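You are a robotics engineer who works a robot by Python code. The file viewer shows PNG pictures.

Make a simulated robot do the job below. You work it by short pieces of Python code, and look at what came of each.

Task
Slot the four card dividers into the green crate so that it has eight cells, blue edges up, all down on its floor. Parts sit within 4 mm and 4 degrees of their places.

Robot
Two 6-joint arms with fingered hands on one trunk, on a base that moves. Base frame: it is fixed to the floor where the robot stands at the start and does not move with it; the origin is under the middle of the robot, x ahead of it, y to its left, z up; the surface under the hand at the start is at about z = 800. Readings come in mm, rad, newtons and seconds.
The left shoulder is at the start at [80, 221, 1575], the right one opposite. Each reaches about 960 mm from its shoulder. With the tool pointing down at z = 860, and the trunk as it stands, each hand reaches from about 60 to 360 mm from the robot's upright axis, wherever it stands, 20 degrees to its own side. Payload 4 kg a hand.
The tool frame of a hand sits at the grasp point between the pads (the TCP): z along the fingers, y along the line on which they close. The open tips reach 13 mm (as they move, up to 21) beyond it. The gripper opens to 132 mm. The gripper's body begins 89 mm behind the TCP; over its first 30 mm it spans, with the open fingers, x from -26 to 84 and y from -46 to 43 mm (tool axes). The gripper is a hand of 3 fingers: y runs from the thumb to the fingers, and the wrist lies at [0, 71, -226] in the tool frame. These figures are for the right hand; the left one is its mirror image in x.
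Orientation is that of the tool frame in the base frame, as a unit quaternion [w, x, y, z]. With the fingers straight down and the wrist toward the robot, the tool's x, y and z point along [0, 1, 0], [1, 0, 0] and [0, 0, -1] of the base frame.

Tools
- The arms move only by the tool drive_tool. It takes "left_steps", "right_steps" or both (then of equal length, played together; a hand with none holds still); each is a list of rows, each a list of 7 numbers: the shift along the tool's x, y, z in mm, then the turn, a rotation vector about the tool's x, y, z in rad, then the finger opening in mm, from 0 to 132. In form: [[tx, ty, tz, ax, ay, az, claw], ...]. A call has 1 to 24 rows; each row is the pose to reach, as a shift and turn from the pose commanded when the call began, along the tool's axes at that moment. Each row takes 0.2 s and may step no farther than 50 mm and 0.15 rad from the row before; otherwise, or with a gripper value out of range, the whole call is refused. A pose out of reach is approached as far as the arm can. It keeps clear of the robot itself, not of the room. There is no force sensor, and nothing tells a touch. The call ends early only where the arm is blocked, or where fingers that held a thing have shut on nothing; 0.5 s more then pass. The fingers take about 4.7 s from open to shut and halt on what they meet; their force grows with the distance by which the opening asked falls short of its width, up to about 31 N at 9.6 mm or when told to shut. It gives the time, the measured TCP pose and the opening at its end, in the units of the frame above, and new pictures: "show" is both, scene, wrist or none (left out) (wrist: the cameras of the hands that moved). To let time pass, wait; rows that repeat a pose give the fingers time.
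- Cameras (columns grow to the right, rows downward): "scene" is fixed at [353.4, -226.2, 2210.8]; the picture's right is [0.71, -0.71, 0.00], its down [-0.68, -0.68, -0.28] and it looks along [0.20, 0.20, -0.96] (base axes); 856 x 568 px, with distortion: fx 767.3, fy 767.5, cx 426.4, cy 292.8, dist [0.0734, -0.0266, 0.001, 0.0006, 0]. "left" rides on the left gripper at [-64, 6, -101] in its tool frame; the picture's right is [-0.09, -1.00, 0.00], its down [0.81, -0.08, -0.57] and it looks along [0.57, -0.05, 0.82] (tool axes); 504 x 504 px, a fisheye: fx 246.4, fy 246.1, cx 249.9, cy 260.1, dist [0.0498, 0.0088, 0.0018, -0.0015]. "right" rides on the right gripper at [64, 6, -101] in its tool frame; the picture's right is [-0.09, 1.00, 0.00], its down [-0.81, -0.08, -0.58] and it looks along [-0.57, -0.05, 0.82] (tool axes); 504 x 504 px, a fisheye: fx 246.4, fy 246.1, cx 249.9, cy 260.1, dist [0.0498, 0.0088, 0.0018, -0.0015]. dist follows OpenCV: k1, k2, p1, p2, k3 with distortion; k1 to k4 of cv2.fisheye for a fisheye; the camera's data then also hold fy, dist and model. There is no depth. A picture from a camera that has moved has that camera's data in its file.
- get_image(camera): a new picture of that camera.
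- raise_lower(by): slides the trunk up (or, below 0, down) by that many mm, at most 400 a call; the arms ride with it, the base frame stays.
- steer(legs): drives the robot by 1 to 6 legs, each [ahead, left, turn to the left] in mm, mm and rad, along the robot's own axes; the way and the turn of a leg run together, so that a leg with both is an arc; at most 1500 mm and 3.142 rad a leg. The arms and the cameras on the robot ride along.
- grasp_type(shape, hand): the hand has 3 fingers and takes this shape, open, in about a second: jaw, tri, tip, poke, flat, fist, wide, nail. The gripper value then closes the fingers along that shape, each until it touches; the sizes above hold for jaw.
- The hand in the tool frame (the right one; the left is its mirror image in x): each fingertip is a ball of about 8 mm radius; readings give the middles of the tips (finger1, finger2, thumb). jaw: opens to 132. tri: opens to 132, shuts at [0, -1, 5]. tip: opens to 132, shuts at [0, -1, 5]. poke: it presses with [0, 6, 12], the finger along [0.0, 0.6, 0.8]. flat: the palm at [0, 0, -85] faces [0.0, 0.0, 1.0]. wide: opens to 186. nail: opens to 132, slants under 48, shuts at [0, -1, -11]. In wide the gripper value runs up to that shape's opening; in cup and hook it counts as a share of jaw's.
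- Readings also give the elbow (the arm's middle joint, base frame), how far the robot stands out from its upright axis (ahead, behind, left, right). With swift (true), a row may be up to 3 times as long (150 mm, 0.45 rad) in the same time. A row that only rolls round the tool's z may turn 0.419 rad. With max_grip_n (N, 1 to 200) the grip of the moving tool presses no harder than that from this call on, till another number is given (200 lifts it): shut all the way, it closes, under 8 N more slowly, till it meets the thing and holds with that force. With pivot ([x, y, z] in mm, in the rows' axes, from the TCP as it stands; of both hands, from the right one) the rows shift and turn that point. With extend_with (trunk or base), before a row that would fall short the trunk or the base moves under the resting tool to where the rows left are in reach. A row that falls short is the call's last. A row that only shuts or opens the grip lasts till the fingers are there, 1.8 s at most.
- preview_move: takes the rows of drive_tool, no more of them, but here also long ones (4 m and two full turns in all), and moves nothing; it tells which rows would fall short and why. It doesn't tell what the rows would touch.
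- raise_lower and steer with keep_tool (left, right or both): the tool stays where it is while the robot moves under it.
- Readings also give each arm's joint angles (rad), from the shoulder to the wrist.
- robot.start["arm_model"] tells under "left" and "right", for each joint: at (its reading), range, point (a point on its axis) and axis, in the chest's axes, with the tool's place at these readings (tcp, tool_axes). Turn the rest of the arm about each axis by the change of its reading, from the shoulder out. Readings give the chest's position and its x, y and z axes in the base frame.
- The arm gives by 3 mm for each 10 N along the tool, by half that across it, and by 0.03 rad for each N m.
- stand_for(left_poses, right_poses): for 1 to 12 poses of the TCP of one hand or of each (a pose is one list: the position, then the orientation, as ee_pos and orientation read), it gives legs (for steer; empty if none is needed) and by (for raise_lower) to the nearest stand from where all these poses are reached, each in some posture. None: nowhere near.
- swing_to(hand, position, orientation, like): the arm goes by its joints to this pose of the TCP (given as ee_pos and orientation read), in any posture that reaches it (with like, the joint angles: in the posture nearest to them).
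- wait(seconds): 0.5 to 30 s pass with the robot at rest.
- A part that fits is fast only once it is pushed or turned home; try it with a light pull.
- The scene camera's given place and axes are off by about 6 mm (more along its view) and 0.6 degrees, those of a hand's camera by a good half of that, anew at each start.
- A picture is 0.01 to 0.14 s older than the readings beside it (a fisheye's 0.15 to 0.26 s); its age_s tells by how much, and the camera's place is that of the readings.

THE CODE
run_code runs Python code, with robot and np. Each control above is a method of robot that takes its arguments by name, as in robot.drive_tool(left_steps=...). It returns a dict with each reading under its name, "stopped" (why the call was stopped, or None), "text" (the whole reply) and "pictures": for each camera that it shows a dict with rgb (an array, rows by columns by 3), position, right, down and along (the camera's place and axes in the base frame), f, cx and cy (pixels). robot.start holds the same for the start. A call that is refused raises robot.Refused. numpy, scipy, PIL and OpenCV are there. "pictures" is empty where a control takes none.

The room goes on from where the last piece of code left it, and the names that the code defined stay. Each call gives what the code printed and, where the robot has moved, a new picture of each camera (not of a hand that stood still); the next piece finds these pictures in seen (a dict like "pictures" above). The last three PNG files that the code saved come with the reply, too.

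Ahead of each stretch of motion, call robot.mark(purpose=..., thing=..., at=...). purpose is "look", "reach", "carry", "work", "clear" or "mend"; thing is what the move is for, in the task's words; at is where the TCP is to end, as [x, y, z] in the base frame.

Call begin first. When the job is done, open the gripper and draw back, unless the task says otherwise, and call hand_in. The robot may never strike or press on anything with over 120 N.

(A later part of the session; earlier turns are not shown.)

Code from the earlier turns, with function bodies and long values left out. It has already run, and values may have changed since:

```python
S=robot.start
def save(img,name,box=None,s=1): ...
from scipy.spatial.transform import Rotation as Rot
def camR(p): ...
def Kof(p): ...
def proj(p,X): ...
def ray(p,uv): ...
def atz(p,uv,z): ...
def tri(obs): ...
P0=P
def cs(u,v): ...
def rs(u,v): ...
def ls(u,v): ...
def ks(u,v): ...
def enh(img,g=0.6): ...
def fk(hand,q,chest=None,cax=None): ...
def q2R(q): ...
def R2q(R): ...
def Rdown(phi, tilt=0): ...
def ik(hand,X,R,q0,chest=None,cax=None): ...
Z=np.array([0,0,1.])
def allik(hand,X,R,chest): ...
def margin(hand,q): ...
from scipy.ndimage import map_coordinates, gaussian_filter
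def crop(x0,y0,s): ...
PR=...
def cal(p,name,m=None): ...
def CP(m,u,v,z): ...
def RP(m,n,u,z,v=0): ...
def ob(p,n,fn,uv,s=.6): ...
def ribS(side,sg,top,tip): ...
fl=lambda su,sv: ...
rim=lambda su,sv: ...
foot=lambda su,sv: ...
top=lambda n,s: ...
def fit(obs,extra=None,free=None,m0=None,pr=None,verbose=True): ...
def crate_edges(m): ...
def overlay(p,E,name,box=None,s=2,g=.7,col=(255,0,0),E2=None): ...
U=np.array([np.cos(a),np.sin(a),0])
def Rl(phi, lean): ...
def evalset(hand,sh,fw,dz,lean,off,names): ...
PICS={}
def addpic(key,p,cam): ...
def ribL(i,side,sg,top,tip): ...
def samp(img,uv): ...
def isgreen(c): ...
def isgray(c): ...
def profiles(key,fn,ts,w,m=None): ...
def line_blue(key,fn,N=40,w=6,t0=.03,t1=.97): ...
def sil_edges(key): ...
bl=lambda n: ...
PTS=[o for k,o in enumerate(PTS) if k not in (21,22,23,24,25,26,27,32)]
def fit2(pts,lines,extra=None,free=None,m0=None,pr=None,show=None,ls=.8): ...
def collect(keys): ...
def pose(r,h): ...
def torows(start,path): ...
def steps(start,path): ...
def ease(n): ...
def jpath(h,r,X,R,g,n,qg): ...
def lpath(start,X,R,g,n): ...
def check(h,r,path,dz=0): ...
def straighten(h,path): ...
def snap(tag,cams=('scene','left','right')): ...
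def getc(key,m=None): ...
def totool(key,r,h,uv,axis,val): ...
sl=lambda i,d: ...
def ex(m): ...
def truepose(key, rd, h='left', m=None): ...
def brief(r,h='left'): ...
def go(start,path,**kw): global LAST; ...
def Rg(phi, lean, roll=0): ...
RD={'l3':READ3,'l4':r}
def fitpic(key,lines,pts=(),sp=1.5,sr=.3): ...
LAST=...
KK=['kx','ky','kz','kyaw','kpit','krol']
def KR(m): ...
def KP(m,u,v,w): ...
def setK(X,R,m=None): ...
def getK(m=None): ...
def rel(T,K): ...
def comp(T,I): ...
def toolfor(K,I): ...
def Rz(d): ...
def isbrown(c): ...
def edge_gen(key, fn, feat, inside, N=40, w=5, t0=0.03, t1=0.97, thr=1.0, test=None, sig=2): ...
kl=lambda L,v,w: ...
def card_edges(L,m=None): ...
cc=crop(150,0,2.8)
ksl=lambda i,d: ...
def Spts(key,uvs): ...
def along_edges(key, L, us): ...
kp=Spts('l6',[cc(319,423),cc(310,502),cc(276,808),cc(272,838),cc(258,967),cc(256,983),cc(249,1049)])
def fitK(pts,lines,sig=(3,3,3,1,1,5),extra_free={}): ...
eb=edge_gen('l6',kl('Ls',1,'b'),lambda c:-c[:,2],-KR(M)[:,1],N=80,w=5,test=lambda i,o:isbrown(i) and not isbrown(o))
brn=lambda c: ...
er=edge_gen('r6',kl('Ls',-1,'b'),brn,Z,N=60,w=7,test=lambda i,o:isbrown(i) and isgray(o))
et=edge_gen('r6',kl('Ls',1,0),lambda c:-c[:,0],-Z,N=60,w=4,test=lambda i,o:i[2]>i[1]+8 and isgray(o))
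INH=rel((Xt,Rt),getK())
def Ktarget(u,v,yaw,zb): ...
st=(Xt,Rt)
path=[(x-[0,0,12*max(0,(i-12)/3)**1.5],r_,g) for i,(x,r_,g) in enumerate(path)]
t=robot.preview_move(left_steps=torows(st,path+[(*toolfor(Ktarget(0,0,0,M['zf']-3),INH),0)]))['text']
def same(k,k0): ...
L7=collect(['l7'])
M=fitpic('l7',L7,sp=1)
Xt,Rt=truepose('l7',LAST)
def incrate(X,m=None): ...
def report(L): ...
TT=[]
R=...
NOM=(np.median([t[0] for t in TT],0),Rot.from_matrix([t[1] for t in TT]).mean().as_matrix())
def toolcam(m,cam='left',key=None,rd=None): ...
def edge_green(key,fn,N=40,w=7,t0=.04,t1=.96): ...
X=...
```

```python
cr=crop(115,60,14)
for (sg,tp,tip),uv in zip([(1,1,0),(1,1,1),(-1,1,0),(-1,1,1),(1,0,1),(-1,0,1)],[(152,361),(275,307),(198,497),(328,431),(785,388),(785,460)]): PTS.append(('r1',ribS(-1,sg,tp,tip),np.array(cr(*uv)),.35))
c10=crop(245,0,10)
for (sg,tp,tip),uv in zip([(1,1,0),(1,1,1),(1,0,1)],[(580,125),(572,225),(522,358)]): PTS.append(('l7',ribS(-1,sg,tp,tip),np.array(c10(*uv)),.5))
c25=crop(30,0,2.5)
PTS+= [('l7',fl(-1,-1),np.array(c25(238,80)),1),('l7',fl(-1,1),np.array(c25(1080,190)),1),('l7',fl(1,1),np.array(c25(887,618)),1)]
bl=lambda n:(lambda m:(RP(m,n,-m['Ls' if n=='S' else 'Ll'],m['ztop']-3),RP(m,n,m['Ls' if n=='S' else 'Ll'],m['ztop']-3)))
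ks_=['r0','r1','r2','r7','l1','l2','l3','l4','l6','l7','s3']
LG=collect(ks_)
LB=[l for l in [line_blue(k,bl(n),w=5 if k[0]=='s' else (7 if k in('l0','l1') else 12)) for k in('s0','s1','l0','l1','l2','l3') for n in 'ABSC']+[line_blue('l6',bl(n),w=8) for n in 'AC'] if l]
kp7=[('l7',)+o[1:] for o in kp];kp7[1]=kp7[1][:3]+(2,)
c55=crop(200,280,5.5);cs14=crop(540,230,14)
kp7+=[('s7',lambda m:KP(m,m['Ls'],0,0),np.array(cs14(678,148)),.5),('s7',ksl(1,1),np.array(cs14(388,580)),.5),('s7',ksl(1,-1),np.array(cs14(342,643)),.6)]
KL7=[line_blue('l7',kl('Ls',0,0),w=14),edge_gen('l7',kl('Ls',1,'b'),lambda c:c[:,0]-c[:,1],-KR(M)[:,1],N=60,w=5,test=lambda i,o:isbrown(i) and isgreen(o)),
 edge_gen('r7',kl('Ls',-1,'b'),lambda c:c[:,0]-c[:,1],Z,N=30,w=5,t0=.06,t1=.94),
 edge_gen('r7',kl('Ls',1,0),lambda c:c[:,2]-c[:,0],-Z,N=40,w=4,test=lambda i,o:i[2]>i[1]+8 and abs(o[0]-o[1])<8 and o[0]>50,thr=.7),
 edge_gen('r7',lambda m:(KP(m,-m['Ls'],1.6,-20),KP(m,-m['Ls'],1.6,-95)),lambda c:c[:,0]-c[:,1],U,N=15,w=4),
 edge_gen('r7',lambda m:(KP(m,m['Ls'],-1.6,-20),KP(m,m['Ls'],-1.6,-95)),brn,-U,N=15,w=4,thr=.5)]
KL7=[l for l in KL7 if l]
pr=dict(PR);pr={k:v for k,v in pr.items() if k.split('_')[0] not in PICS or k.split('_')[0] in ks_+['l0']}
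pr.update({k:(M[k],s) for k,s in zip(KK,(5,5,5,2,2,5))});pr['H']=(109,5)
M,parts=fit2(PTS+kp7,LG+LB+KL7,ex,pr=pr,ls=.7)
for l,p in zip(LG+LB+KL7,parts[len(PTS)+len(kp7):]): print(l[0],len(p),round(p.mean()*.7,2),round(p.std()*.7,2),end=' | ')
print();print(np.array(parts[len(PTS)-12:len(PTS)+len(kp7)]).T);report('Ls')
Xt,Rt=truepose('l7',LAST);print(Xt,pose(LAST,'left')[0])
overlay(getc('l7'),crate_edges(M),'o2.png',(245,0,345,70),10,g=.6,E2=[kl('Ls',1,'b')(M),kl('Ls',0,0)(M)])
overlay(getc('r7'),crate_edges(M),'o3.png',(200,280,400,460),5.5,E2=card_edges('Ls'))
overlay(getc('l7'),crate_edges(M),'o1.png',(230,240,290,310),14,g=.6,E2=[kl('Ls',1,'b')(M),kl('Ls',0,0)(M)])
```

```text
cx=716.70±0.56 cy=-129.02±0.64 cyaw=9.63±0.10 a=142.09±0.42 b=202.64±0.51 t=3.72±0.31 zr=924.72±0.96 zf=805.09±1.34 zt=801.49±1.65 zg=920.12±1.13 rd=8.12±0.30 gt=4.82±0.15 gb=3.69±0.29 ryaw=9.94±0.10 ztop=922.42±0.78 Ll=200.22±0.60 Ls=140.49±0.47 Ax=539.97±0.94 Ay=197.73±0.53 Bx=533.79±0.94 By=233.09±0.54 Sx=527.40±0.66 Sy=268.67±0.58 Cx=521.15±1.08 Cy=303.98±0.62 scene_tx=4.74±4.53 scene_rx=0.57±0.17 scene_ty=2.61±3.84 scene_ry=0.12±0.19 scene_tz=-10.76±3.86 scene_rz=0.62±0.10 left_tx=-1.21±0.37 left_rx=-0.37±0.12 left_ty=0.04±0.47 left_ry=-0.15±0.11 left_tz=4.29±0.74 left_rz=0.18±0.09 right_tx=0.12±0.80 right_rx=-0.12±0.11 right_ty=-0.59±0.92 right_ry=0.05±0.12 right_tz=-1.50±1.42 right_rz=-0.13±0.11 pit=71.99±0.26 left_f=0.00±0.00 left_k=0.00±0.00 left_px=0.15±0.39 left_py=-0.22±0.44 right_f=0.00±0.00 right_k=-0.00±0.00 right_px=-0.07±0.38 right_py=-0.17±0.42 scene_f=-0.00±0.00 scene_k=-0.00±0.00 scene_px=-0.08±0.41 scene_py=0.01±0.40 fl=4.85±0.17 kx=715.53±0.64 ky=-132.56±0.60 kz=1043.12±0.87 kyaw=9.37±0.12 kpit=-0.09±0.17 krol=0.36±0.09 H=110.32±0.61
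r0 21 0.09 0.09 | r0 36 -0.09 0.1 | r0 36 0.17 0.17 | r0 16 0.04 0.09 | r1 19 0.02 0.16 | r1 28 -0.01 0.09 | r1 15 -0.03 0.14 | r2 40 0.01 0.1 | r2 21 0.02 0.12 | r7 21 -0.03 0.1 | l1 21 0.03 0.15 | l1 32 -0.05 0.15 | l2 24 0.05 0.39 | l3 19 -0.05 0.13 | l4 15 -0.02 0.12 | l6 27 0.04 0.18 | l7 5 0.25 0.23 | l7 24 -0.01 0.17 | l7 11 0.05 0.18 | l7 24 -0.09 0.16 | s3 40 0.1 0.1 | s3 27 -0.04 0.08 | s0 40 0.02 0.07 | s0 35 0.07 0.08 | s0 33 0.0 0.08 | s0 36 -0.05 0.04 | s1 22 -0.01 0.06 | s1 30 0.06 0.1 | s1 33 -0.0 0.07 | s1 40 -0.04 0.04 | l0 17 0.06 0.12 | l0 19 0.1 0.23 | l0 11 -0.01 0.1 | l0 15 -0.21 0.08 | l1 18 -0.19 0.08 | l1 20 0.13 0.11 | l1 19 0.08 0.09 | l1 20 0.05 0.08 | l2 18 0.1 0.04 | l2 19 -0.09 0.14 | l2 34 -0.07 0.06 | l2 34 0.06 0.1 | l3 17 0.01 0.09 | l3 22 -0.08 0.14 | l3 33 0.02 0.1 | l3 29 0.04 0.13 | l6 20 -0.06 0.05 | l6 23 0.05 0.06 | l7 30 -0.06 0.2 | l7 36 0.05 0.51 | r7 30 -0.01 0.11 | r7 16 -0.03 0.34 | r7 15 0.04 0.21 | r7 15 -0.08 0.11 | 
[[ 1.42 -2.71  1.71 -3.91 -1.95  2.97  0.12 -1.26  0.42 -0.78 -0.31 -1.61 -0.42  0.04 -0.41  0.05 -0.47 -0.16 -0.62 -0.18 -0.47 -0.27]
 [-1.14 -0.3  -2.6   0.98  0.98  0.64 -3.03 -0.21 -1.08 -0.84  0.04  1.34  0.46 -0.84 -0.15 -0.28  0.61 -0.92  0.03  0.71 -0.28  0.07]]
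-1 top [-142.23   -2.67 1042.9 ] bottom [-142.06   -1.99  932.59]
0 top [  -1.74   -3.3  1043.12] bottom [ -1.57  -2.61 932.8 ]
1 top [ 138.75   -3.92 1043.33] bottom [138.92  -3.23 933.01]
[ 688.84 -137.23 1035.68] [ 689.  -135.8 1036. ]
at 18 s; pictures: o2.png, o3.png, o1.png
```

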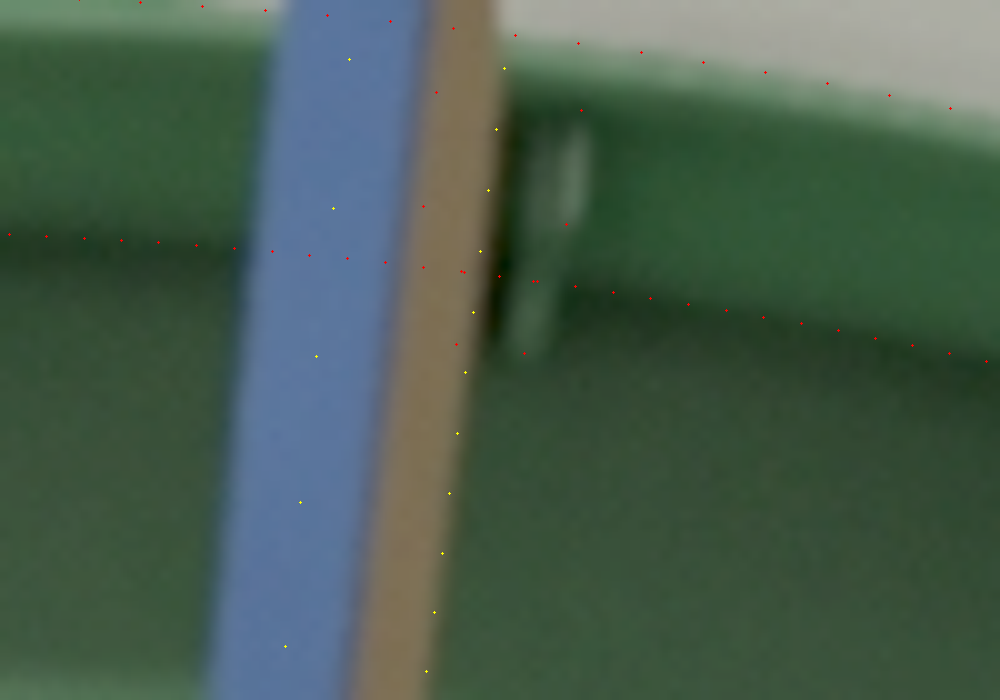

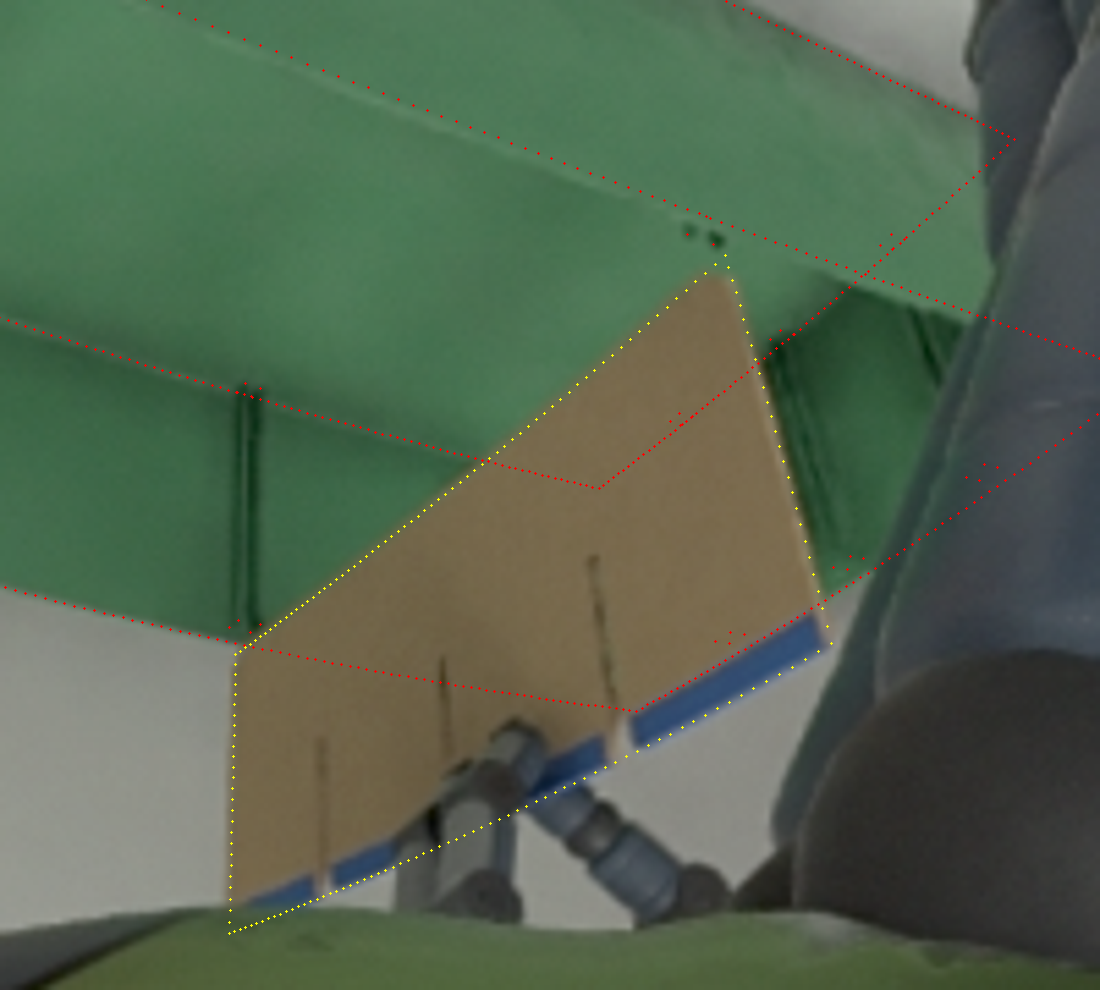

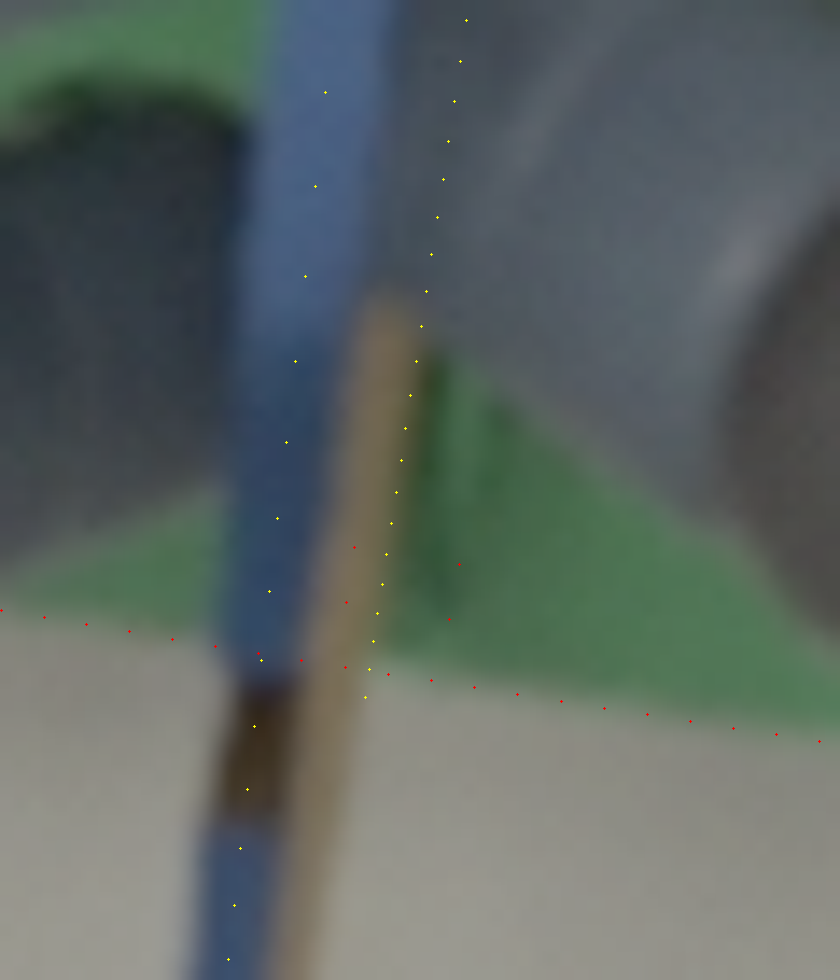

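```python
INH=rel((Xt,Rt),getK());st=(Xt,Rt)
path=[(*toolfor(Ktarget(0,0,0,zb),INH),0) for zb in(931,927,921,915,909)]
r=go(st,path);snap(8);RD['l8']=r;same('r8','r7')
M=fitpic('l8',collect(['l8']),sp=.8,sr=.15);Xt,Rt=truepose('l8',LAST);print(Xt)
setK(*comp((Xt,Rt),INH));report('Ls')
overlay(getc('l8'),crate_edges(M),'o1.png',(150,0,370,400),2.8,g=.6,E2=[kl('Ls',1,'b')(M),kl('Ls',0,0)(M)])
overlay(getc('r8'),crate_edges(M),'o3.png',(200,280,400,460),5.5,E2=card_edges('Ls'))
```

```text
t 20.0 stopped None pos [688.3, -134.3, 1012.1] q [0.058, 0.99, 0.082, 0.103] open 1.0 tips [[-11.9, 5.7, 5.4], [12.4, 5.6, 3.9], [-0.2, -6.3, 1.7]] j [-0.375, 0.588, 0.0, 1.19, -0.604, -1.883, -1.121] chest [30.1, -187.7, 1498.7]
err [-1.73 -0.45  0.17] [0.37 0.28 0.21]
l8_tx=-0.35±0.73 l8_ty=-0.06±0.63 l8_tz=-1.60±0.50 l8_rx=0.11±0.11 l8_ry=-0.06±0.10 l8_rz=-0.04±0.13
[(11, -0.13, 0.24), (19, -0.04, 0.18), (25, 0.05, 0.15)]
[ 687.46 -134.36 1013.47]
-1 top [-143.13    0.25 1020.54] bottom [-142.81    0.88  910.22]
0 top [  -2.64   -0.2  1020.94] bottom [ -2.32   0.43 910.63]
1 top [ 137.85   -0.64 1021.35] bottom [138.17  -0.01 911.03]
at 20 s; pictures: scene, left, o1.png, o3.png
```

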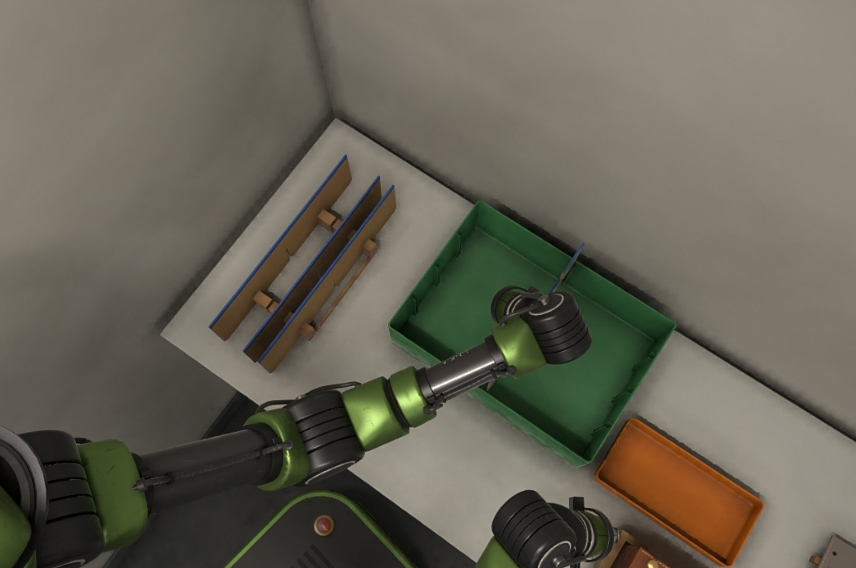

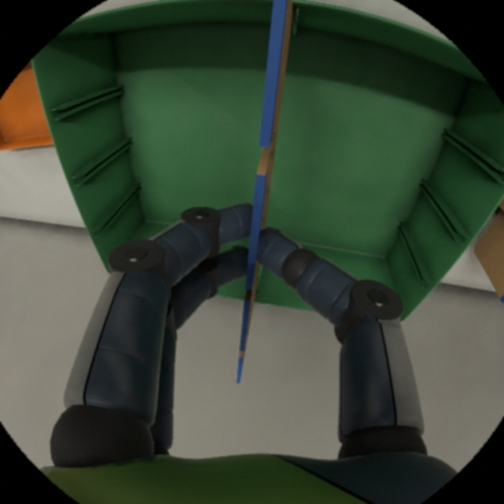

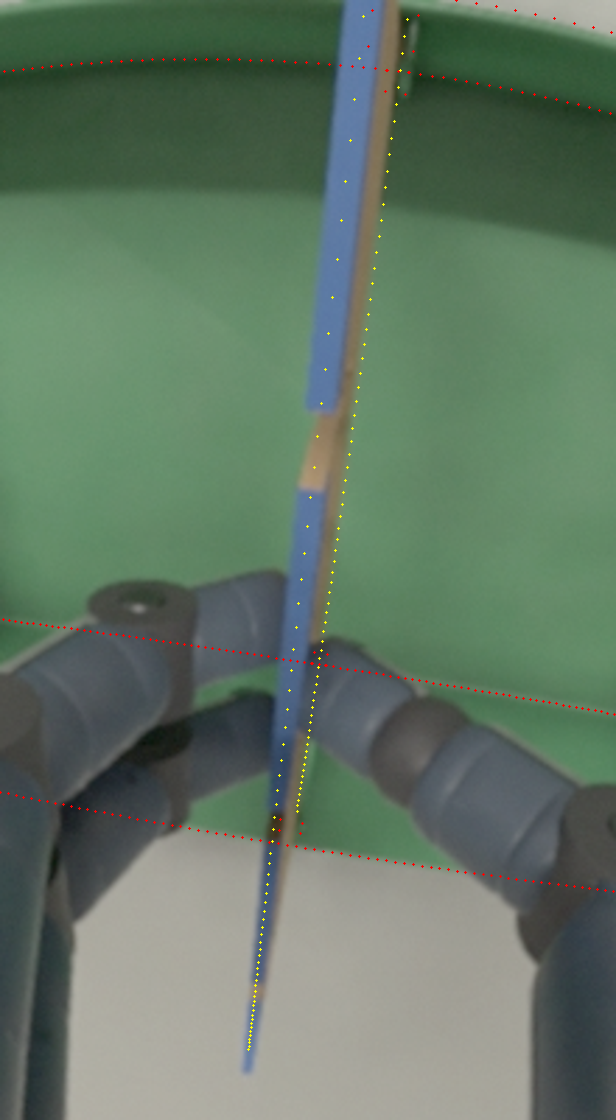

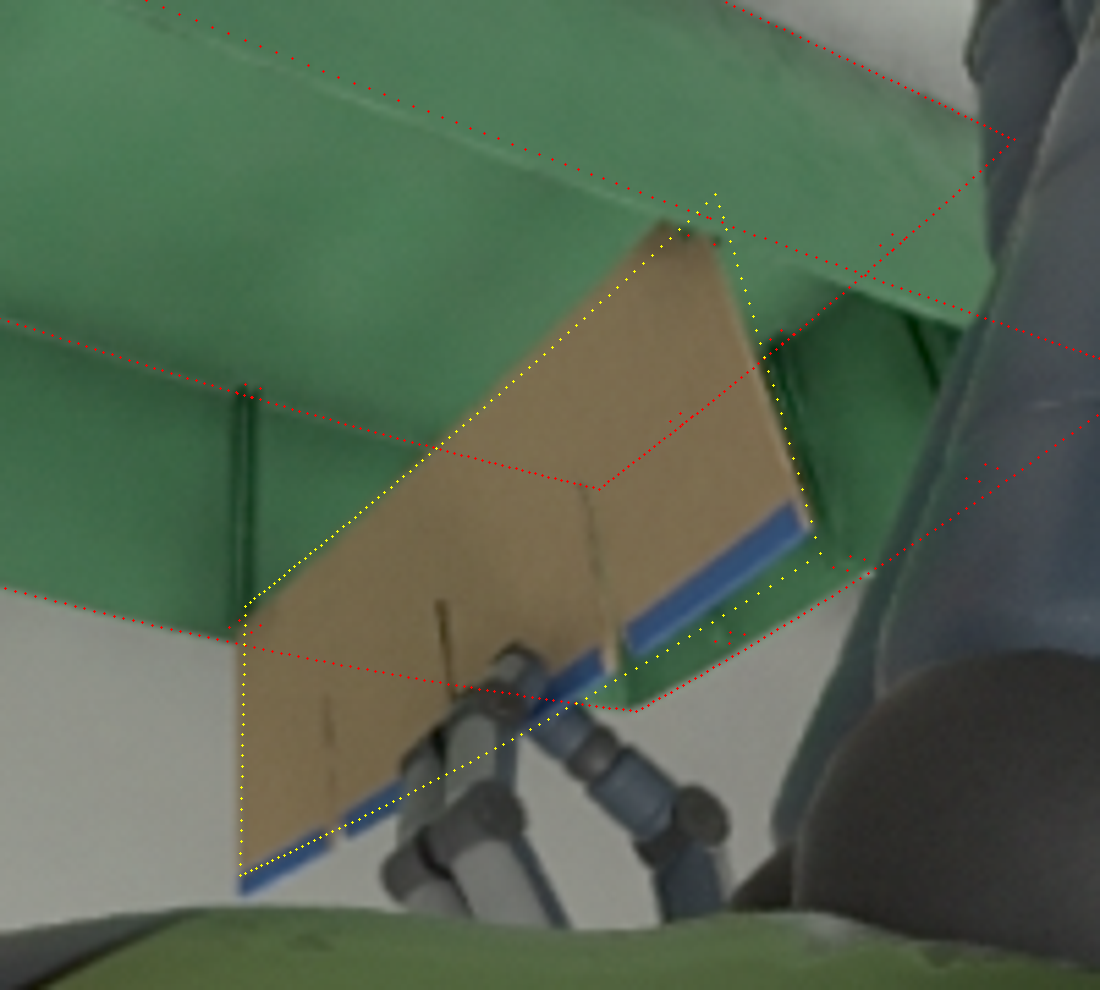

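```python
def side(keys,box,s,name,g=.6):
    save(np.hstack([enh(PICS[k][0]['rgb'][box[1]:box[3],box[0]:box[2]],g) for k in keys]),name,None,s)
side(['s3','s7','s8'],(545,235,595,295),9,'o1.png')
side(['r3','r7','r8'],(230,370,270,420),11,'o2.png')
side(['l7','l8'],(230,250,280,320),12,'o3.png')
def sil_edges(key):
    q=getc(key);out=[];cu,cv,_=incrate(q['position'])
    for s in(1,-1):
        if s*cu<M['a']: out.append(lambda m,s=s:(CP(m,s*(m['a']+m['t']),-m['b'],m['zr']),CP(m,s*(m['a']+m['t']),m['b'],m['zr'])))
        elif key[0]!='l' and s*cu>M['a']+80: out.append(lambda m,s=s:(CP(m,s*(m['a']+m['t']),-m['b'],m['zo'+key[0]]),CP(m,s*(m['a']+m['t']),m['b'],m['zo'+key[0]])))
        if s*cv<M['b']: out.append(lambda m,s=s:(CP(m,-m['a'],s*(m['b']+m['t']),m['zr']),CP(m,m['a'],s*(m['b']+m['t']),m['zr'])))
    return out
M['zos']=M['zor']=803.
M,parts=fit2([],collect(['s7','r7']),None,['zos','zor'],None,{'zos':(803,10),'zor':(803,10)},show='all')
M7=dict(M)
def fitcrate(tag,cams='slr',sig=(4,4,1.5)):
    global M
    pr={k:(M[k],s) for k,s in zip(('cx','cy','cyaw'),sig)}
    for a in 'tr':
        for x in 'xyz':
            if 'l' in cams: pr[f'l{tag}_{a}{x}']=(0,.8 if a=='t' else .12)
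            if 'r' in cams: pr[f'r{tag}_{a}{x}']=(M[f'r{tag}_{a}{x}'],.5 if a=='t' else .08)
    for it in range(2):
        L=collect([c+str(tag) for c in cams]);M,parts=fit2([],L,None,list(pr),None,pr,show=['cx','cy','cyaw'],ls=.5)
    print([(l[0],len(p),round(float(p.mean()*.5),2),round(float(p.std()*.5),2)) for l,p in zip(L,parts)])
print([PICS[k][0]['position'] for k in('r3','r6','r7','r8')])
fitcrate(8);Xt,Rt=truepose('l8',LAST);print(Xt,incrate(Xt))
setK(*comp((Xt,Rt),INH));M['kpit']-=3;M['kz']+=1
kp8=Spts('l8',[cc(321,410),cc(311,490),cc(275,811),cc(271,844),cc(257,986),cc(255,1001),cc(247,1074)]);kp8[1]=kp8[1][:3]+(2,)
M=fitK(kp8,[line_blue('l8',kl('Ls',0,0),w=14)],sig=(3,3,3,1,3,.01))
def Slines(t):
    L=[line_blue(f'l{t}',kl('Ls',0,0),w=14),edge_gen(f'l{t}',kl('Ls',1,'b'),lambda c:c[:,0]-c[:,1],-KR(M)[:,1],N=60,w=5,test=lambda i,o:isbrown(i) and isgreen(o)),
 edge_gen(f'r{t}',kl('Ls',-1,'b'),lambda c:c[:,0]-c[:,1],Z,N=30,w=4,t0=.12,t1=.94),
 edge_gen(f'r{t}',kl('Ls',1,0),lambda c:c[:,2]-c[:,0],-Z,N=40,w=4,test=lambda i,o:i[2]>i[1]+8 and o[2]<o[1] and o[1]>40,thr=.7),
 edge_gen(f'r{t}',lambda m:(KP(m,-m['Ls'],1.6,-15),KP(m,-m['Ls'],1.6,-80)),lambda c:c[:,0]-c[:,1],U,N=15,w=4),
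 edge_gen(f'r{t}',lambda m:(KP(m,m['Ls'],-1.6,-15),KP(m,m['Ls'],-1.6,-90)),brn,-U,N=15,w=4,thr=.5)]
    return [l for l in L if l]
M=fitK(kp8,Slines(8),sig=(3,3,3,1,3,3));report('Ls')
```

```text
zos=805.59±1.79 zor=808.19±0.53
[array([ 433.1, -414.9, 1152.7]), array([ 434.5, -415.2, 1152.5]), array([ 433.7, -414.8, 1152.3]), array([ 433.6, -415.1, 1152.2])]
cx=718.75±0.18 cy=-128.45±0.12 cyaw=9.51±0.06
cx=718.71±0.18 cy=-128.46±0.12 cyaw=9.53±0.06
[('s8', 3, 0.47, 0.06), ('s8', 39, 0.07, 0.09), ('s8', 29, -0.14, 0.69), ('s8', 27, -0.1, 0.1), ('l8', 11, 0.03, 0.24), ('l8', 19, 0.01, 0.2), ('l8', 4, -0.02, 0.08), ('l8', 24, -0.0, 0.15), ('r8', 20, 0.04, 0.11), ('r8', 17, 0.02, 0.14), ('r8', 37, -0.0, 0.12)]
[ 688.71 -134.29 1013.42] [ -30.55   -0.79 1013.42]
kx=714.46±0.35 ky=-129.49±0.08 kz=1022.71±0.42 kyaw=9.72±0.05 kpit=-3.50±0.26 krol=0.37±0.01
[[-0.62  0.17  0.56  0.85 -0.48 -0.27 -0.46]
 [ 0.09 -0.96  0.42 -0.11 -0.26 -0.18  0.17]]
[('l8', 31, -0.02, 0.23)]
kx=714.46±0.17 ky=-129.51±0.07 kz=1022.68±0.18 kyaw=9.70±0.05 kpit=-3.39±0.11 krol=-0.06±0.07
[[-0.64  0.16  0.53  0.82 -0.49 -0.27 -0.45]
 [ 0.26 -0.91  0.35 -0.24 -0.66 -0.6  -0.4 ]]
[('l8', 30, -0.02, 0.23), ('l8', 27, 0.05, 0.38), ('r8', 30, -0.11, 0.11), ('r8', 24, -0.1, 0.27), ('r8', 15, 0.04, 0.21), ('r8', 15, -0.15, 0.12)]
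-1 top [-144.61   -0.76 1014.37] bottom [-138.08   -0.85  904.24]
0 top [  -4.37   -0.33 1022.68] bottom [  2.16  -0.42 912.56]
1 top [ 135.88    0.1  1030.99] bottom [142.4    0.01 920.87]
at 20 s; pictures: o1.png, o2.png, o3.png
```

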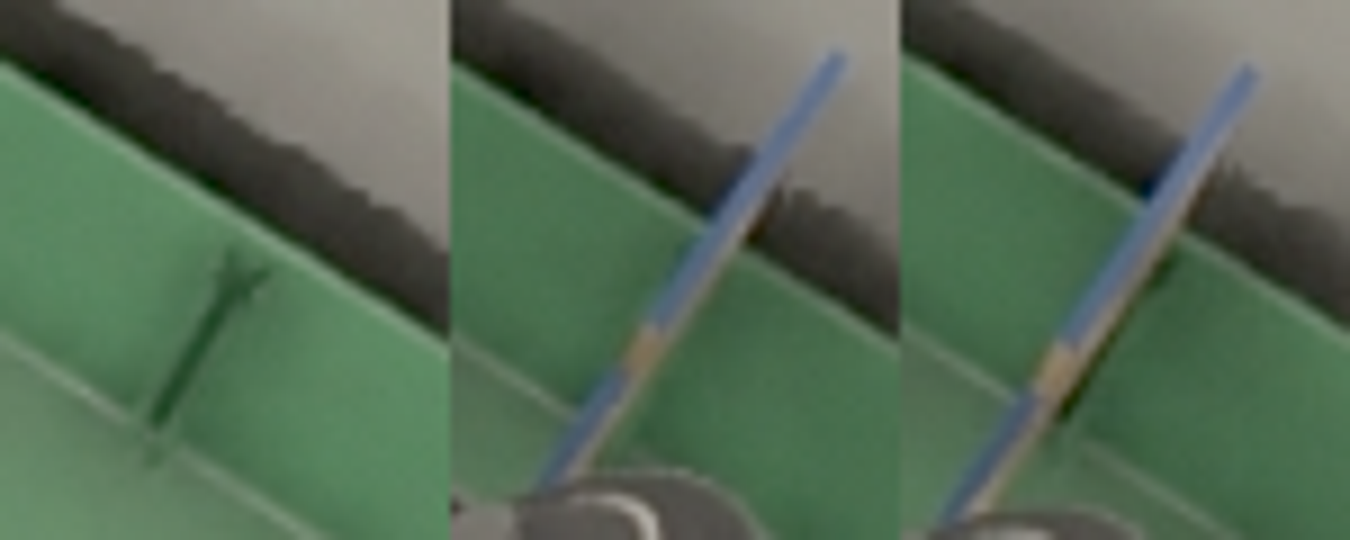

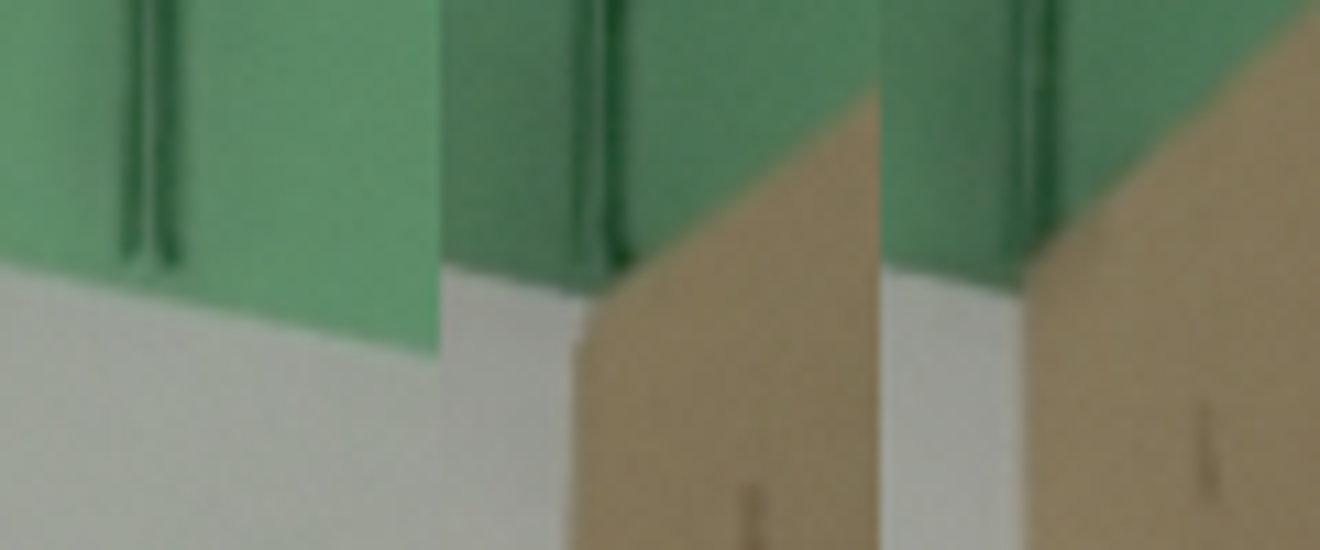

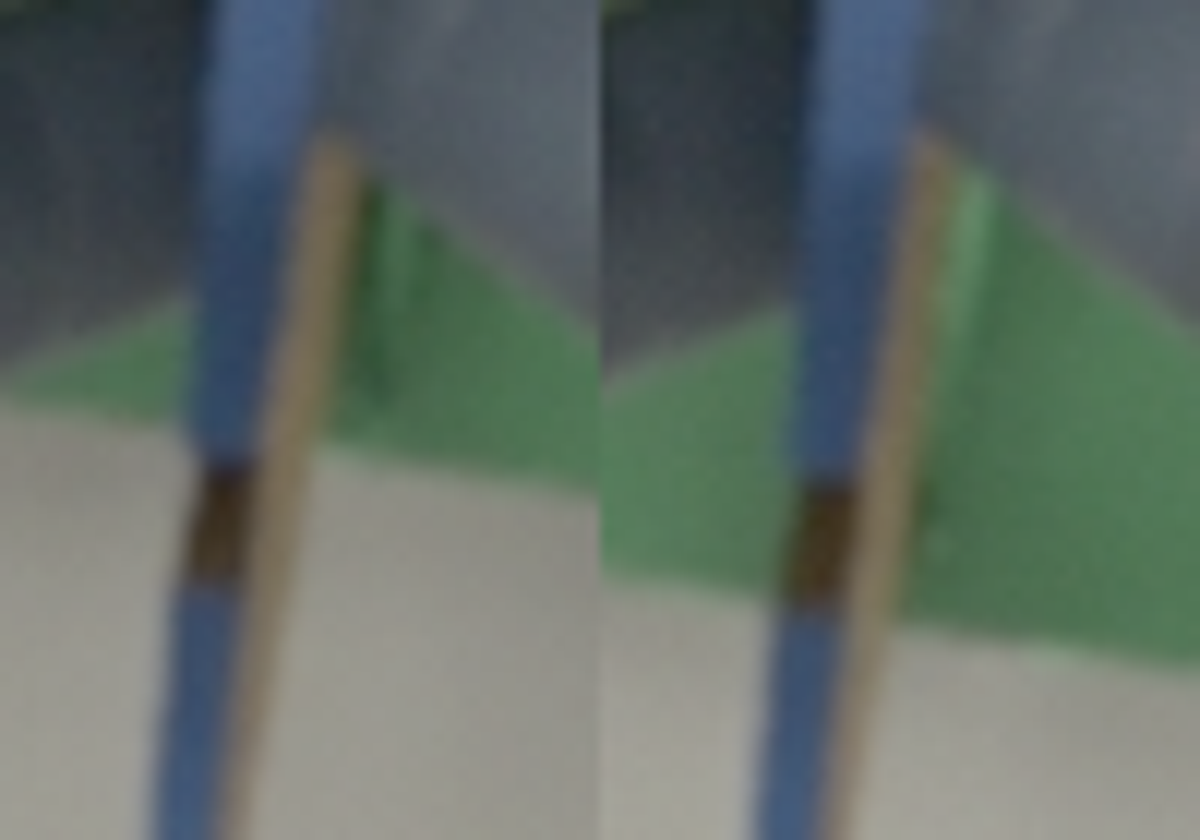

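```python
INH=rel((Xt,Rt),getK());st=(Xt,Rt)
def Kpose(u,v,zb,yaw=0,pit=0,rol=0):
    # card pose from the middle of its bottom edge in crate axes
    R=Rot.from_euler('ZYX',[M['cyaw']+yaw,pit,rol],degrees=True).as_matrix();return CP(M,u,v,zb)+R@[0,0,M['H']],R
path=[(*toolfor(K,INH),0) for K in(Kpose(0.2,0,914.5,pit=-3.4),Kpose(0,0,913,pit=-2.5),Kpose(0,0,910,pit=-1.3))]
robot.mark(purpose='mend',thing='short card divider (far corner on the crate rim)',at=path[-1][0].tolist())
r=go(st,path);snap(9);same('r9','r8')
def blue_ends(key):
    # ends of the blue runs along the held card's top line in the hand picture
    q=getc(key);us=np.linspace(-110,260,3000);uv=proj(q,np.array([KP(M,0,0,0)])+us[:,None]*KR(M)[:,0]);d=np.r_[0,np.cumsum(np.linalg.norm(np.diff(uv,axis=0),axis=1))]
    s=np.arange(0,d[-1],.2);uv=np.c_[np.interp(s,d,uv[:,0]),np.interp(s,d,uv[:,1])]
    c=np.mean([samp(q['rgb'],uv+[o,0]) for o in(-.7,0,.7)],0);f=gaussian_filter((c[:,2]-c[:,0])/(c[:,2]+c[:,0]+5),2)-.08
    i=np.where(f[:-1]*f[1:]<0)[0];return [uv[k] for k in i if uv[k,1]>5]
def lookS(t):
    global M,Xt,Rt,INH
    fitcrate(t);Xt,Rt=truepose(f'l{t}',LAST);print('tcp',Xt,incrate(Xt));setK(*comp((Xt,Rt),INH))
    M=fitK([],[line_blue(f'l{t}',kl('Ls',0,0),w=16)],sig=(.3,3,.3,1,.1,.01))
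    e=blue_ends(f'l{t}');print(np.array(e).T);assert len(e)==7
    kp=Spts(f'l{t}',e);kp[1]=kp[1][:3]+(2,)
    M=fitK(kp,[line_blue(f'l{t}',kl('Ls',0,0),w=14)],sig=(3,3,3,1,3,.01));M=fitK(kp,Slines(t),sig=(3,3,3,1,3,3));report('Ls')
    I=rel((Xt,Rt),getK());print('in-hand change',I[0]-INH[0],np.degrees(Rot.from_matrix(INH[1].T@I[1]).as_rotvec()));INH=I
    overlay(getc(f'r{t}'),crate_edges(M),'o3.png',(200,280,400,460),5,E2=card_edges('Ls'))
lookS(9)
```

```text
t 21.2 stopped None pos [690.8, -133.3, 1011.4] q [0.062, 0.991, 0.082, 0.086] open 0.9 tips [[-11.9, 5.7, 5.4], [12.4, 5.6, 3.9], [-0.2, -6.3, 1.7]] j [-0.365, 0.613, 0.0, 1.152, -0.586, -1.888, -1.133] chest [30.1, -187.7, 1498.7]
err [ 0.63  0.32 -0.59] [-0.29  0.18 -0.16]
cx=721.41±0.18 cy=-127.95±0.12 cyaw=9.58±0.06
cx=721.37±0.18 cy=-127.97±0.12 cyaw=9.61±0.06
[('s9', 3, 0.51, 0.04), ('s9', 39, 0.09, 0.08), ('s9', 27, -0.03, 0.19), ('s9', 27, -0.12, 0.08), ('l9', 12, 0.2, 0.26), ('l9', 19, 0.07, 0.18), ('l9', 10, -0.09, 0.13), ('l9', 26, -0.05, 0.18), ('r9', 20, 0.0, 0.13), ('r9', 18, 0.02, 0.11), ('r9', 37, -0.0, 0.2)]
tcp [ 690.64 -133.2  1012.38] [ -31.17   -0.04 1012.38]
kx=716.67±0.30 ky=-128.31±0.10 kz=1020.82±0.30 kyaw=9.66±0.06 kpit=-1.59±0.10 krol=-0.34±0.01
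[('l9', 31, -0.01, 0.23)]
[[263.86 260.93 248.28 247.03 241.32 240.56 237.57]
 [144.55 172.2  290.32 301.86 354.55 361.5  388.94]]
kx=716.79±0.33 ky=-128.25±0.07 kz=1021.23±0.45 kyaw=9.82±0.06 kpit=-3.85±0.28 krol=-0.34±0.01
[[-0.01  0.07  0.06 -0.04 -0.17  0.1   0.02]
 [ 0.13 -0.62 -0.53  0.46  1.61 -0.89 -0.18]]
[('l9', 31, -0.01, 0.23)]
kx=716.81±0.17 ky=-128.27±0.07 kz=1021.22±0.19 kyaw=9.81±0.04 kpit=-3.79±0.12 krol=-0.43±0.07
[[-0.03  0.06  0.01 -0.09 -0.22  0.05 -0.02]
 [ 0.28 -0.58 -0.51  0.45  1.44 -1.07 -0.45]]
[('l9', 32, -0.01, 0.22), ('l9', 29, 0.06, 0.35), ('r9', 30, -0.1, 0.12), ('r9', 24, 0.03, 0.3), ('r9', 15, 0.08, 0.17), ('r9', 15, -0.07, 0.15)]
-1 top [-144.73   -0.04 1011.93] bottom [-137.43   -0.83  901.85]
0 top [  -4.55    0.47 1021.22] bottom [  2.75  -0.33 911.15]
1 top [ 135.63    0.97 1030.52] bottom [142.94   0.18 920.45]
in-hand change [ 0.22 -0.08 -0.39] [-0.07 -2.2   0.3 ]
at 21 s; pictures: scene, o3.png
```

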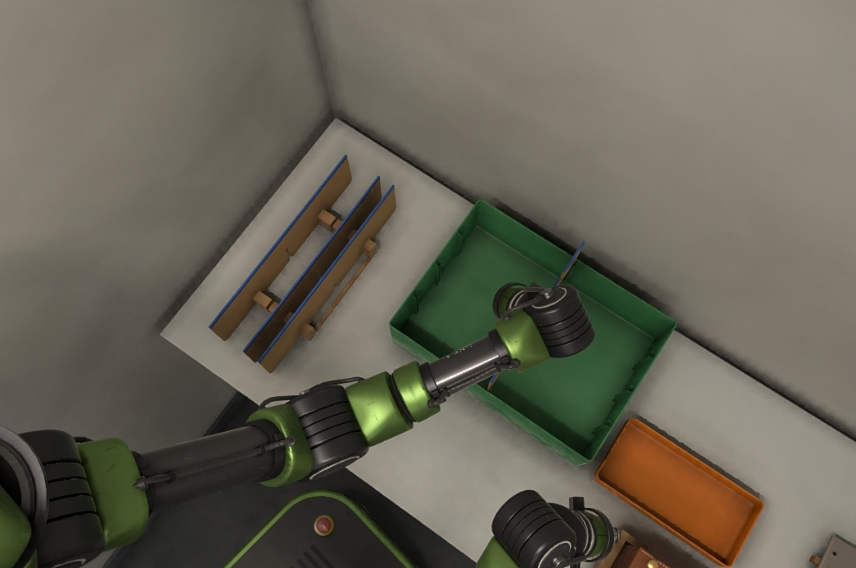

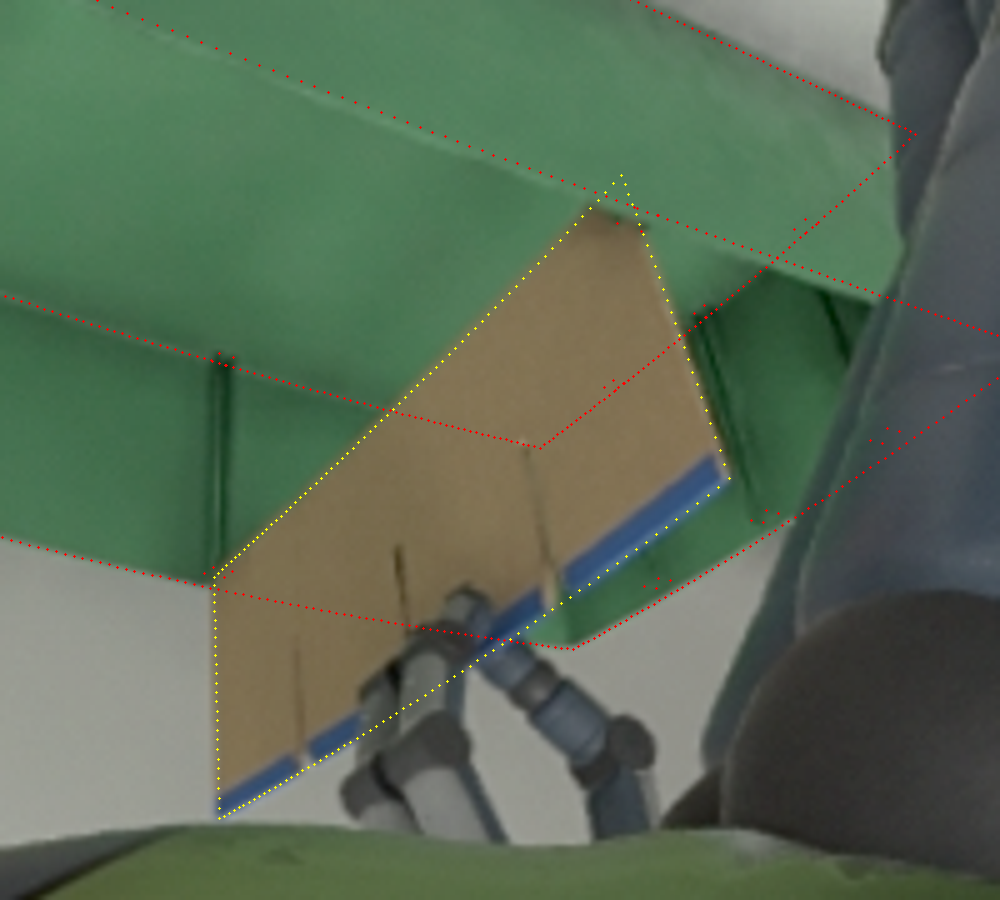

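```python
st=(Xt,Rt);U=Rz(M['cyaw'])[:,0];V=Rz(M['cyaw'])[:,1]
path=[(Xt+Z*5-U*1,Rt,0),(Xt+Z*9-U*2.2,Rt,0)]
robot.mark(purpose='mend',thing='short card divider (far corner on the crate rim)',at=path[-1][0].tolist())
r=go(st,path);snap(10);same('r10','r9');lookS(10)
side(['r7','r9','r10'],(230,370,270,420),11,'o2.png')
```

```text
t 22.7 stopped None pos [689.0, -133.5, 1018.6] q [0.062, 0.991, 0.082, 0.086] open 0.8 tips [[-11.9, 4.9, 5.1], [12.4, 5.6, 3.9], [0.8, -8.2, 2.8]] j [-0.367, 0.607, 0.0, 1.183, -0.59, -1.913, -1.147] chest [32.3, -186.1, 1499.9]
err [ 0.53  0.07 -2.78] [ 0.06 -0.11 -0.19]
cx=721.21±0.18 cy=-128.00±0.12 cyaw=9.63±0.06
cx=721.20±0.18 cy=-128.00±0.12 cyaw=9.63±0.06
[('s10', 3, 0.46, 0.08), ('s10', 39, 0.1, 0.09), ('s10', 28, -0.03, 0.22), ('s10', 27, -0.14, 0.09), ('l10', 12, 0.06, 0.2), ('l10', 22, 0.03, 0.19), ('l10', 16, -0.03, 0.13), ('l10', 25, -0.03, 0.18), ('r10', 20, -0.01, 0.11), ('r10', 37, -0.01, 0.17)]
tcp [ 689.33 -133.11 1019.36] [ -32.28    0.3  1019.36]
kx=715.51±0.30 ky=-127.81±0.11 kz=1028.12±0.30 kyaw=9.83±0.07 kpit=-3.62±0.10 krol=-0.46±0.01
[('l10', 28, 0.0, 0.19)]
[[264.66 261.64 248.94 247.76 242.1  241.38 238.44]
 [147.53 175.17 289.87 300.4  350.69 357.04 382.88]]
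kx=715.98±0.39 ky=-127.80±0.08 kz=1027.05±0.58 kyaw=9.68±0.05 kpit=-1.46±0.31 krol=-0.46±0.01
[[-0.04  0.07  0.1  -0.1  -0.12  0.11  0.03]
 [ 0.11 -0.64 -0.87  0.93  1.13 -0.82 -0.07]]
[('l10', 29, -0.0, 0.19)]
kx=716.19±0.22 ky=-127.78±0.07 kz=1026.89±0.19 kyaw=9.67±0.04 kpit=-1.45±0.12 krol=-0.08±0.07
[[-0.04  0.06  0.09 -0.11 -0.14  0.08 -0.01]
 [ 1.01 -0.46 -0.85  0.9   0.92 -1.04 -0.32]]
[('l10', 29, 0.01, 0.19), ('l10', 34, 0.05, 0.32), ('r10', 30, -0.07, 0.14), ('r10', 24, 0.05, 0.27), ('r10', 15, 0.28, 0.13), ('r10', 15, -0.05, 0.11)]
-1 top [-145.35    0.97 1023.34] bottom [-142.56    0.81  913.05]
0 top [  -4.9     1.05 1026.89] bottom [ -2.11   0.89 916.6 ]
1 top [ 135.55    1.14 1030.44] bottom [138.34   0.98 920.16]
in-hand change [ 0.52 -0.41  1.29] [ 0.37  2.17 -0.19]
at 23 s; pictures: scene, left, o3.png, o2.png
```

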